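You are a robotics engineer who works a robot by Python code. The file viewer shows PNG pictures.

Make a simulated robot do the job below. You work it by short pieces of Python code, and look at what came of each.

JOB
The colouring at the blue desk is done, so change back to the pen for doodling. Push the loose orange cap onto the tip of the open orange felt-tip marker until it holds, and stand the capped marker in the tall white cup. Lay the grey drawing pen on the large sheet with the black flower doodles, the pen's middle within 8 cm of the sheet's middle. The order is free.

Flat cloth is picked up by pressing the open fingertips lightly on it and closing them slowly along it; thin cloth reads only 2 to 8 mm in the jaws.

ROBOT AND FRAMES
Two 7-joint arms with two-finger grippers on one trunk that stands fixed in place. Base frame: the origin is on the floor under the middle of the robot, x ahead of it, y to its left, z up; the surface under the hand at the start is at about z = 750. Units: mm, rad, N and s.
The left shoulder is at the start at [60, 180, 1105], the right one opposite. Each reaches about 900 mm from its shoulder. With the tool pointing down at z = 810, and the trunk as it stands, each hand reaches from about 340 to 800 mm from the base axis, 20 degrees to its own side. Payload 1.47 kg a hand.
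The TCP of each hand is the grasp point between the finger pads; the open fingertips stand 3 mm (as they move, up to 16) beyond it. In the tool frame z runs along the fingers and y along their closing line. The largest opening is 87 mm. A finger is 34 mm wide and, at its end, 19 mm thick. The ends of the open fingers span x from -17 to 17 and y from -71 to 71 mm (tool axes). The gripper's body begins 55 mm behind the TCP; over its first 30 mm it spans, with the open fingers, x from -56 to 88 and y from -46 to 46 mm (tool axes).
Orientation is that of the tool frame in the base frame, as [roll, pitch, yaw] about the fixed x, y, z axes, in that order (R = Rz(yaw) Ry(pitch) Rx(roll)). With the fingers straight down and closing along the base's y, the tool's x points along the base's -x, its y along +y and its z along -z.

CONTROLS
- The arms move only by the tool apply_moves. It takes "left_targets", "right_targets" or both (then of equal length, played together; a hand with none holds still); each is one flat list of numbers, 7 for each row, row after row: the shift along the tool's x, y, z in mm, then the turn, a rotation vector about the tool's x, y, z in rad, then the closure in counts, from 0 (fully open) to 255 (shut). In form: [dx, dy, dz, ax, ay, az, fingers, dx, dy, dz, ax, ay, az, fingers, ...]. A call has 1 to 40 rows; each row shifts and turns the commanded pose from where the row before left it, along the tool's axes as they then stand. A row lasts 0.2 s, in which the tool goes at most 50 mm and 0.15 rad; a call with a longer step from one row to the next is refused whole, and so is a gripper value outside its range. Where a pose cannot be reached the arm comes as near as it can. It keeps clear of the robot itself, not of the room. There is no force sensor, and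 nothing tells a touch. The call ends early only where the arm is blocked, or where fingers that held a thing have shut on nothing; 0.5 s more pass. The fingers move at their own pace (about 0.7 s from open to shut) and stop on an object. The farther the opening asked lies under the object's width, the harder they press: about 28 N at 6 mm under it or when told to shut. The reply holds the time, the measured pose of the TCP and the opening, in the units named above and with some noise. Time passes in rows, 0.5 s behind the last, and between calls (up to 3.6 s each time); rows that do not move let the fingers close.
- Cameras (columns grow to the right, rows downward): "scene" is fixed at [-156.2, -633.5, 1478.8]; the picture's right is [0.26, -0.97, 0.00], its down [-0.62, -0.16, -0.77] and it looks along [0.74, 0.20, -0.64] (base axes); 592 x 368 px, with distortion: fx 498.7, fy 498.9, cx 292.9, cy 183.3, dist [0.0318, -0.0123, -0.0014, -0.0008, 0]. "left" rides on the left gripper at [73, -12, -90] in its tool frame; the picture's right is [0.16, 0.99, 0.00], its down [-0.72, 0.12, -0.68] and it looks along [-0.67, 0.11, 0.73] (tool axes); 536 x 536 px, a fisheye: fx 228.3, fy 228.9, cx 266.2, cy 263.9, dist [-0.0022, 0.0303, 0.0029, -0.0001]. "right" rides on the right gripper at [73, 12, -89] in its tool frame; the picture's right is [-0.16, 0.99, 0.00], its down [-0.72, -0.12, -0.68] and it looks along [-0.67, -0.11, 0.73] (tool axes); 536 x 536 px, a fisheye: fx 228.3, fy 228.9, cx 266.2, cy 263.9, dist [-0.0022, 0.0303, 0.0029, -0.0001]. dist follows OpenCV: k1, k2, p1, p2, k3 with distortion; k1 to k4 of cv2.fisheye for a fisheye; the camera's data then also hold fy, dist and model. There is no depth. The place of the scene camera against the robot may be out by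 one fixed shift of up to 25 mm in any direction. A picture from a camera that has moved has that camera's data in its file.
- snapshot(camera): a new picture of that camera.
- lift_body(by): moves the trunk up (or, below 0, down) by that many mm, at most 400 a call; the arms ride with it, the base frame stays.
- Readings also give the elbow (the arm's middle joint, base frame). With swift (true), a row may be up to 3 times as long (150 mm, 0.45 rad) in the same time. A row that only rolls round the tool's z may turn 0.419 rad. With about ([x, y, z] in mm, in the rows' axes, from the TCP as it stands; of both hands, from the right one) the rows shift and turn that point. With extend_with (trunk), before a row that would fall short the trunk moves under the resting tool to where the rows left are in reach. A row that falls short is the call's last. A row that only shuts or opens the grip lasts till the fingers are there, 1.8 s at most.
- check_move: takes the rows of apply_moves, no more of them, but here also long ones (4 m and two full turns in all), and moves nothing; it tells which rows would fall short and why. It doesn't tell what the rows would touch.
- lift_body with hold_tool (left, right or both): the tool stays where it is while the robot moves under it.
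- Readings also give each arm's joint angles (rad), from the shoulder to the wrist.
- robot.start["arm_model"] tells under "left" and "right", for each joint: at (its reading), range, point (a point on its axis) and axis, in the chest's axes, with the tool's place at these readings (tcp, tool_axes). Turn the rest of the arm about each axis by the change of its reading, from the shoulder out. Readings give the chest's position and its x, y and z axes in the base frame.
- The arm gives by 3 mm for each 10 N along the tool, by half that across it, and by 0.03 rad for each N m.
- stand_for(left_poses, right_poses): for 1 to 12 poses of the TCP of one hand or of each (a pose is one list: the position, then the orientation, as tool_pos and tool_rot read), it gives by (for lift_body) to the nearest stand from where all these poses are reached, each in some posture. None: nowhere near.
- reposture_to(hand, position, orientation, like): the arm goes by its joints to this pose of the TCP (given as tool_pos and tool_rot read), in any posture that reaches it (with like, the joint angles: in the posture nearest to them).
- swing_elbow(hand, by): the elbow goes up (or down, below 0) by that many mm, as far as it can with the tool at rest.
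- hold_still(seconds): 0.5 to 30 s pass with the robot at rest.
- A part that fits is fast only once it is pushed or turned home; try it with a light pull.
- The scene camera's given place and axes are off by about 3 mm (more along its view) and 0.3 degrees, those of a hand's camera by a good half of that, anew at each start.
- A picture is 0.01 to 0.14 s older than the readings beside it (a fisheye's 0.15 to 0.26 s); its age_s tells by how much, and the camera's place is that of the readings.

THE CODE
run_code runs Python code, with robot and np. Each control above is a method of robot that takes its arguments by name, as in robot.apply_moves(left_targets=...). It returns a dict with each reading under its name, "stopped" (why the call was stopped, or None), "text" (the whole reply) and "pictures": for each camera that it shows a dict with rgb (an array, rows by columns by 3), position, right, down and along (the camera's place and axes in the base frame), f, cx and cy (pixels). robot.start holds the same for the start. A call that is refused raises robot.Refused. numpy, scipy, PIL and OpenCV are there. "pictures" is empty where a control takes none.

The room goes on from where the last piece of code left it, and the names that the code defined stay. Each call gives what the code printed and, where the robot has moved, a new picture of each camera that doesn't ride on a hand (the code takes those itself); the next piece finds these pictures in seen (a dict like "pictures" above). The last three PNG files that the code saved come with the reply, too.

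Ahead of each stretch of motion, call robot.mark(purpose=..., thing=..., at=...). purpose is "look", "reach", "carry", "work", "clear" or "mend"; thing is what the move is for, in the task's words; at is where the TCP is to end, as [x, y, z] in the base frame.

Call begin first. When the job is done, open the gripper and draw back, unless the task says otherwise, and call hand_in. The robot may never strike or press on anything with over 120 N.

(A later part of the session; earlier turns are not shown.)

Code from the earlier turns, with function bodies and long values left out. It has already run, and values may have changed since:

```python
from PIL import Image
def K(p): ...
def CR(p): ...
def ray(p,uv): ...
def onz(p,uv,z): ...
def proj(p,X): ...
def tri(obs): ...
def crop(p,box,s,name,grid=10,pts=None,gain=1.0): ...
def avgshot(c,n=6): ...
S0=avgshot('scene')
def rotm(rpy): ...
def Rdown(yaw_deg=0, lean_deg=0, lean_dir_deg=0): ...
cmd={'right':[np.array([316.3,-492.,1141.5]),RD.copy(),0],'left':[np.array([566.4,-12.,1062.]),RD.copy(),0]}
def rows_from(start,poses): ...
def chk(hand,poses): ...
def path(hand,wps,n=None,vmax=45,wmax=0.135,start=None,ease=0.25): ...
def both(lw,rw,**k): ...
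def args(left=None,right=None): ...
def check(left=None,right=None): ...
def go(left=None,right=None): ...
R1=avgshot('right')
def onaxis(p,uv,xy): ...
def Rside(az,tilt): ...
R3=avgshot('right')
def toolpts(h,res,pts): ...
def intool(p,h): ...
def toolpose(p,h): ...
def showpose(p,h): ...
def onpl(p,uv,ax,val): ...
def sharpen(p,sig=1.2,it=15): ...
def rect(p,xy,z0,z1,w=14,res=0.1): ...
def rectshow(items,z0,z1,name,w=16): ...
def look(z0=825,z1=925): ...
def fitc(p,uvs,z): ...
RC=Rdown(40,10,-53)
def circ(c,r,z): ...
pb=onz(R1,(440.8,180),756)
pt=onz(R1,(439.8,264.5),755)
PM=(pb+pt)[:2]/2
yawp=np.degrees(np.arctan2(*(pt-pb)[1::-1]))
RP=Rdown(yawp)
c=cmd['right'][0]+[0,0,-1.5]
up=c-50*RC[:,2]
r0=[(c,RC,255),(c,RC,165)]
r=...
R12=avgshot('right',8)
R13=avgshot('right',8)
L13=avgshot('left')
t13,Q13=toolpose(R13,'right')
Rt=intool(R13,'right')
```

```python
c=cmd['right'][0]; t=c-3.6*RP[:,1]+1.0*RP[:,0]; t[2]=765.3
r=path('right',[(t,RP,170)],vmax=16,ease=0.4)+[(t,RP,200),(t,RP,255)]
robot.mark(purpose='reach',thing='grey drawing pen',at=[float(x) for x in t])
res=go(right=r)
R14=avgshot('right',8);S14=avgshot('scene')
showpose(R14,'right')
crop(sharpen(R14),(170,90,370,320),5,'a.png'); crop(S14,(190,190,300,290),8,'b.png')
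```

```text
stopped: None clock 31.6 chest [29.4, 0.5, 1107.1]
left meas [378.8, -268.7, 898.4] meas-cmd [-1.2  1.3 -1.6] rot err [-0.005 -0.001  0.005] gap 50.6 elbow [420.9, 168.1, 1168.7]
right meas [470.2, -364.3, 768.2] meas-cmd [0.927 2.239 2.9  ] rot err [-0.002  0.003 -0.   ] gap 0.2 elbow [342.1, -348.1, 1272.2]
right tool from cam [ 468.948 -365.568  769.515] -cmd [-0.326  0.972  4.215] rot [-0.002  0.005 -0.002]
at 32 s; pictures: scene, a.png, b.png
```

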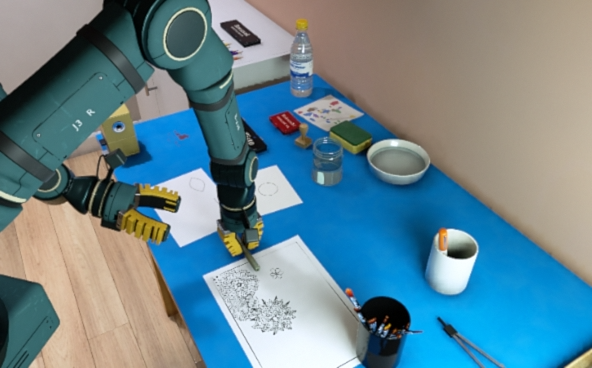

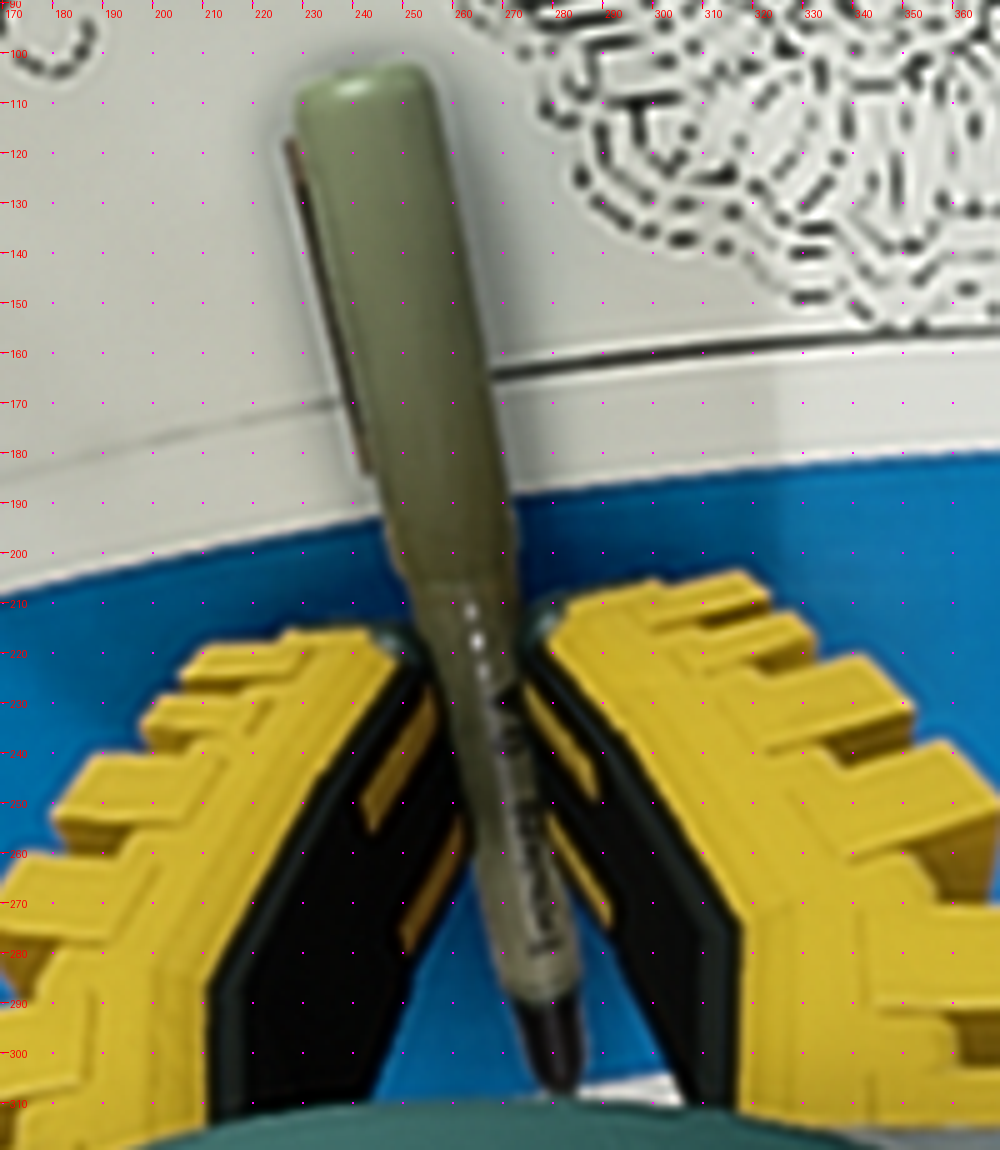

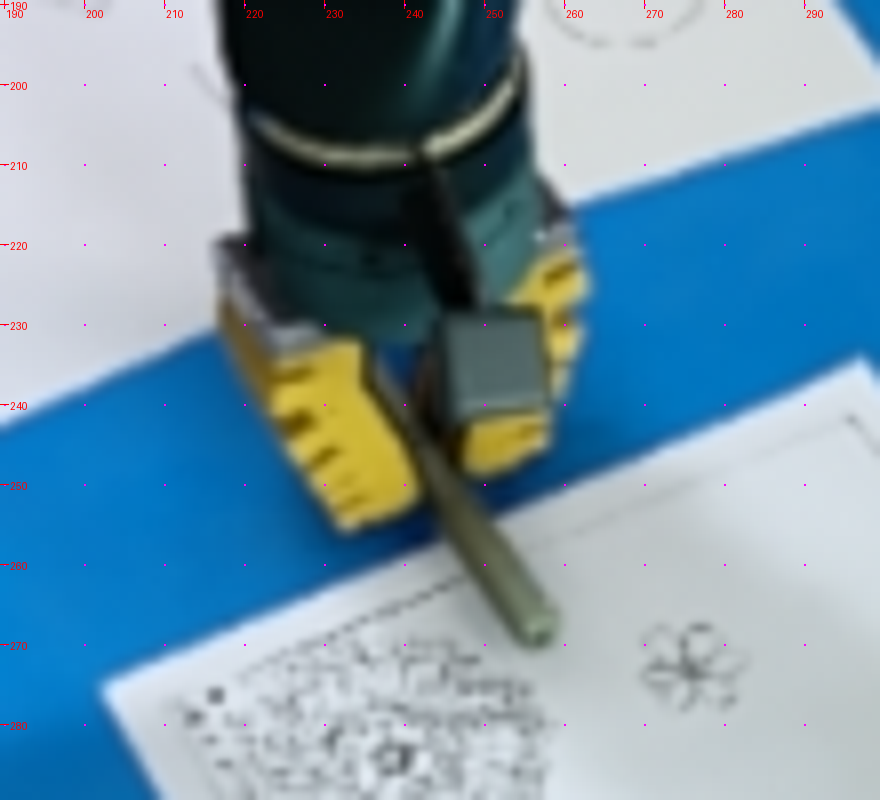

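```python
c=cmd['right'][0]; PL=np.array([359,-484.]); zg=c[2]
rr=path('right',[(c+[0,0,14],RP,255),([*(c[:2]+0.3*(PL-c[:2])),zg+32],RP,255),([*(c[:2]+0.85*(PL-c[:2])),zg+26],RP,255),([*PL,zg+10],RP,255),([*PL,zg+1.0],RP,255)],vmax=22,ease=0.3)
for a in rr: print(a[0])
check(right=rr)
robot.mark(purpose='carry',thing='grey drawing pen to the middle of the large doodle sheet',at=[359,-484,float(zg+1)])
res=go(right=rr[:4])
R15=avgshot('right',8)
crop(sharpen(R15),(170,90,370,320),4,'a.png')
```

```text
[ 469.273 -366.539  769.51 ]
[ 469.273 -366.539  778.312]
[ 465.895 -370.137  786.053]
[ 452.25  -384.672  793.968]
[ 436.036 -401.943  797.3  ]
[ 422.198 -416.683  796.993]
[ 407.879 -431.935  796.069]
[ 393.674 -447.066  794.507]
[ 380.177 -461.443  792.282]
[ 367.175 -475.292  787.183]
[ 359.414 -483.559  777.846]
[ 359.    -484.     770.253]
[ 359.  -484.   766.3]
every row is in reach
stopped: None clock 32.9 chest [30.0, 0.4, 1107.0]
left meas [379.2, -268.7, 898.2] meas-cmd [-0.8  1.3 -1.8] rot err [-0.005 -0.     0.006] gap 50.6 elbow [420.9, 168.1, 1168.7]
right meas [451.5, -384.4, 796.7] meas-cmd [-0.75   0.272  2.732] rot err [ 0.001  0.007 -0.003] gap 0.2 elbow [312.7, -358.0, 1298.3]
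at 33 s; pictures: scene, a.png
```

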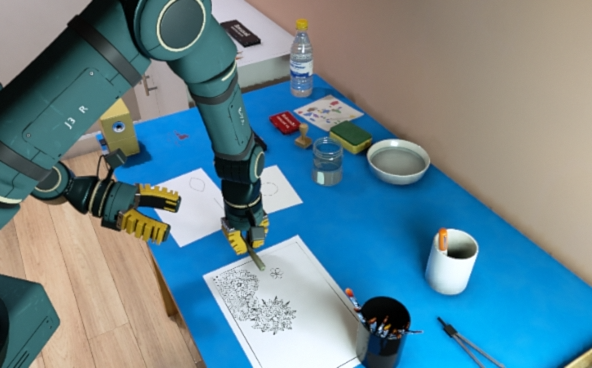

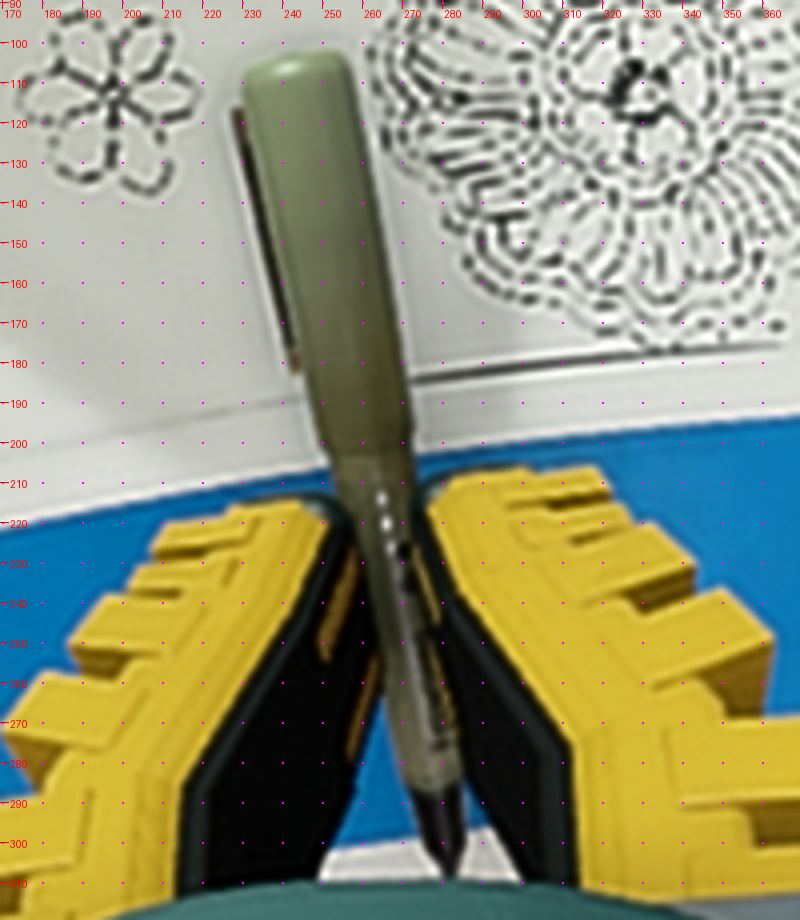

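```python
rest=rr[4:-1]+[(np.array([*PL,zg+1.3]),RP,255)]
res=go(right=rest)
R16=avgshot('right',8);S16=avgshot('scene');L16=avgshot('left')
crop(sharpen(R16),(170,90,370,320),4,'a.png');crop(L16,(220,110,380,250),6,'b.png')
```

```text
stopped: None clock 35.0 chest [29.6, 0.3, 1107.1]
left meas [378.9, -268.9, 898.3] meas-cmd [-1.1  1.1 -1.7] rot err [-0.005 -0.     0.006] gap 50.6 elbow [420.9, 168.1, 1168.7]
right meas [357.8, -482.0, 769.9] meas-cmd [-1.2  2.   3.3] rot err [ 0.     0.007 -0.003] gap 0.2 elbow [260.0, -431.3, 1279.2]
at 35 s; pictures: scene, a.png, b.png
```

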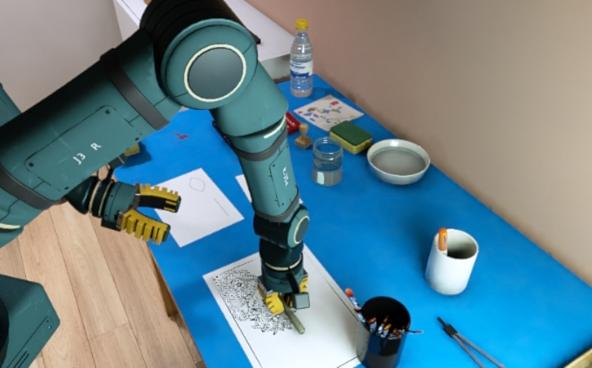

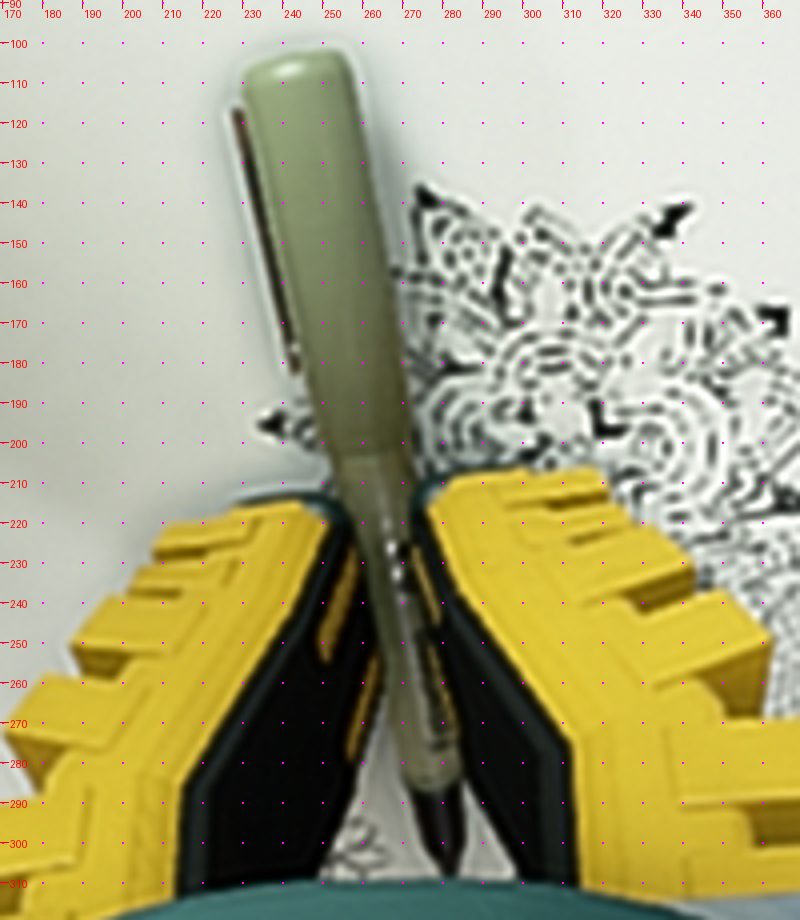

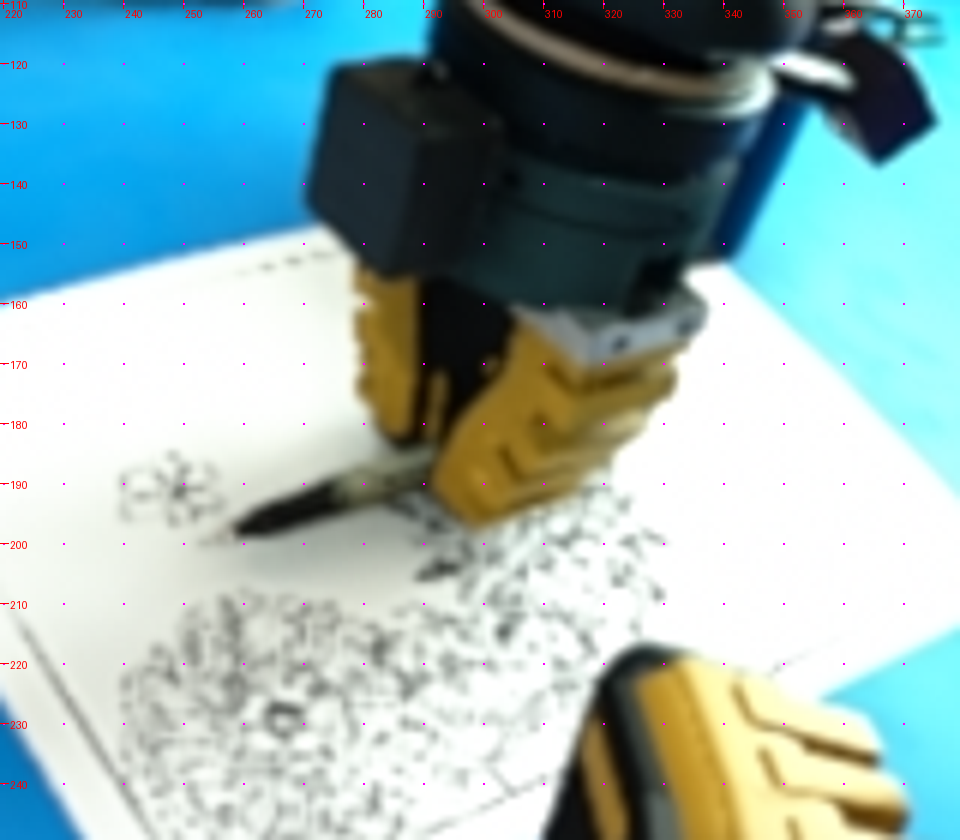

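```python
c=cmd['right'][0]
r0=[(c,RP,205),(c,RP,175)]
r=path('right',[(c+[0,0,45],RP,165),([385,-490,980],RP,0)],start=[c,RP,175],vmax=40)
check(right=r0+r)
robot.mark(purpose='clear',thing='grey drawing pen',at=[385,-490,980])
res=go(right=r0+r)
res=robot.hold_still(seconds=1.5)
R17=avgshot('right',8);S17=avgshot('scene');L17=avgshot('left')
crop(R17,(0,0,536,536),2,'a.png',grid=50);crop(S17,(0,0,592,368),2,'b.png',grid=0);crop(L17,(200,30,400,290),4,'c.png',grid=20)
```

```text
every row is in reach
stopped: None clock 38.0 chest [29.6, 0.3, 1107.0]
left meas [378.9, -268.8, 898.2] meas-cmd [-1.1  1.2 -1.8] rot err [-0.005 -0.     0.005] gap 50.6 elbow [420.9, 168.1, 1168.7]
right meas [384.2, -488.4, 981.7] meas-cmd [-0.8  1.6  1.7] rot err [ 0.003 -0.002 -0.003] gap 87.1 elbow [163.9, -375.3, 1398.2]
at 40 s; pictures: scene, a.png, b.png, c.png
```

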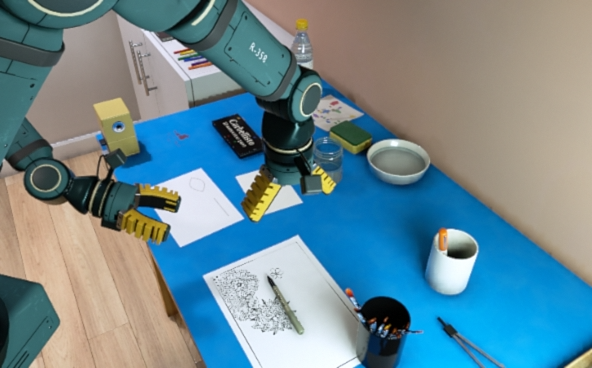

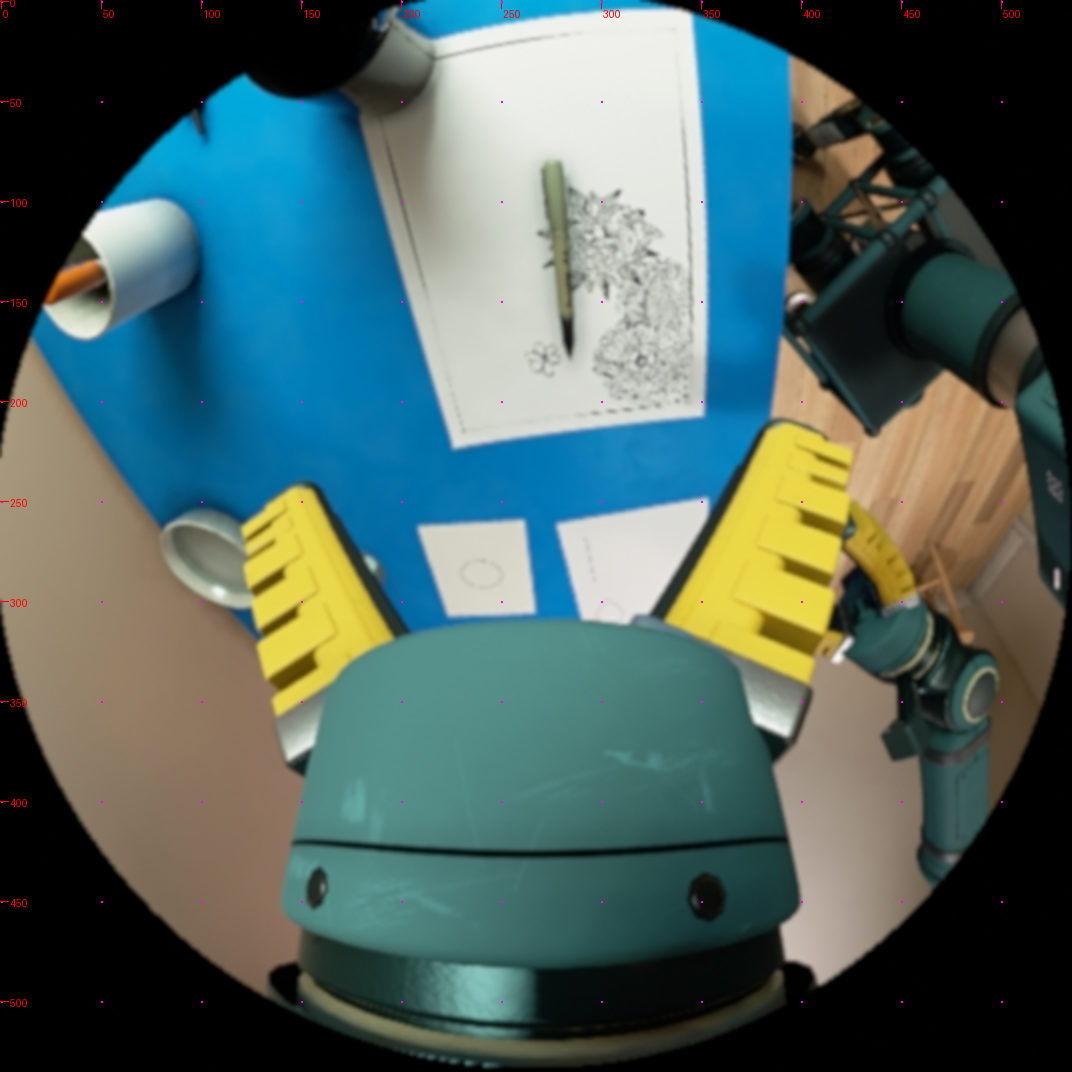

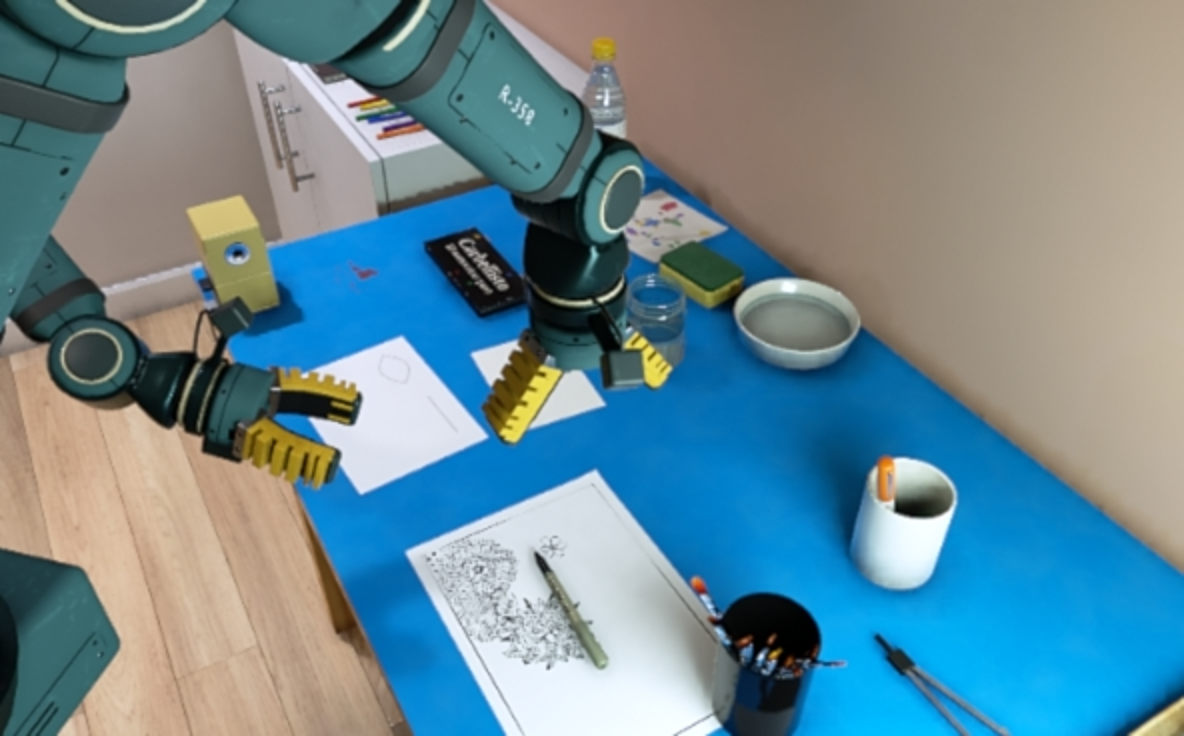

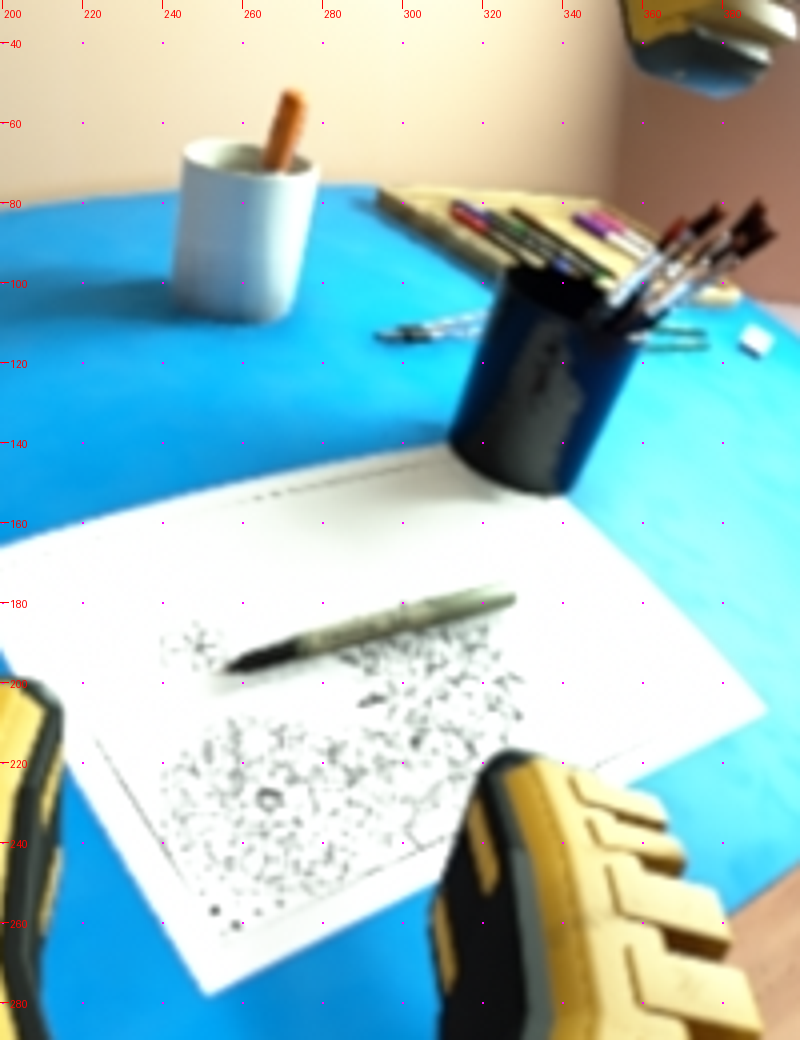

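```python
sm=(onz(R17,(226,223.5),750)+onz(R17,(345,3),750))/2
pm=(onz(R17,(275,79),756)+onz(R17,(284,180),756))/2
print(sm,pm,np.linalg.norm((sm-pm)[:2]))
d=np.abs(S17['rgb'].astype(int)-S0['rgb'].astype(int)).max(2)
Image.fromarray(np.clip(d*3,0,255).astype(np.uint8)).resize((1184,736)).save('b.png')
crop(S17,(410,215,490,300),10,'a.png')
```

```text
[ 351.262 -496.079  750.   ] [ 359.153 -483.683  756.   ] 14.694529495877147
at 40 s; pictures: b.png, a.png
```

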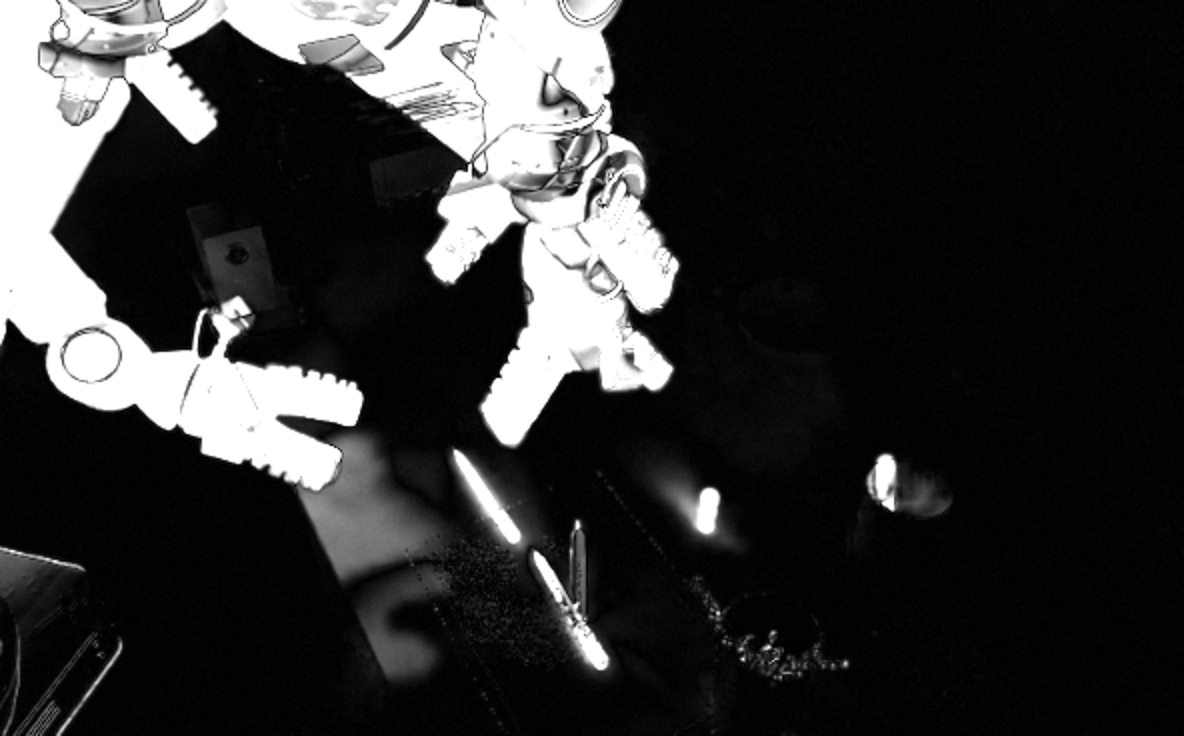

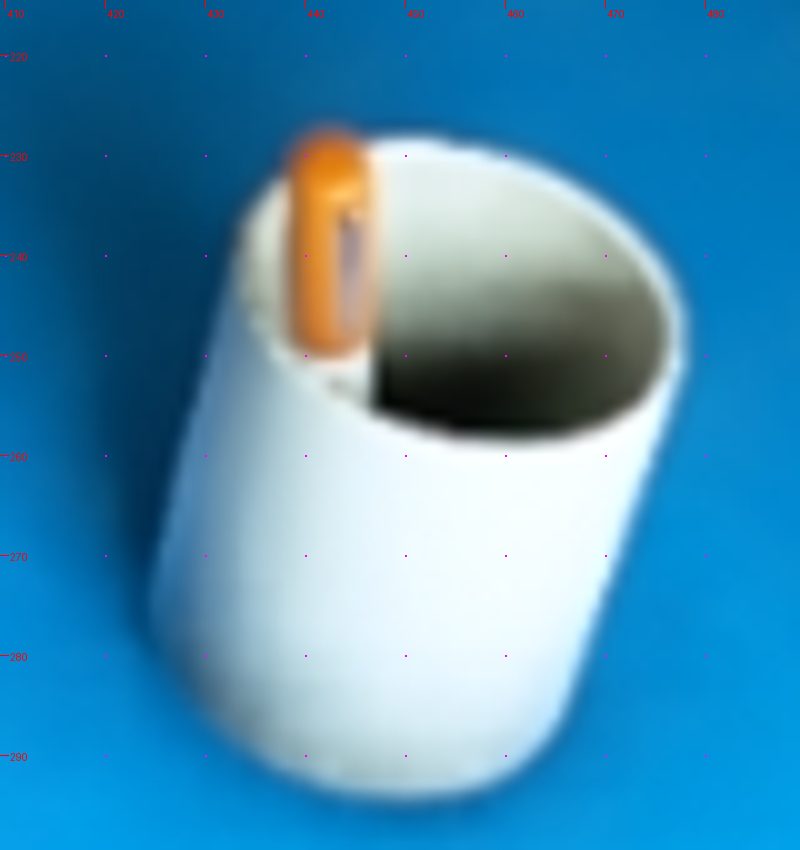

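Request:
hand_in()

```text
Handed in.
```

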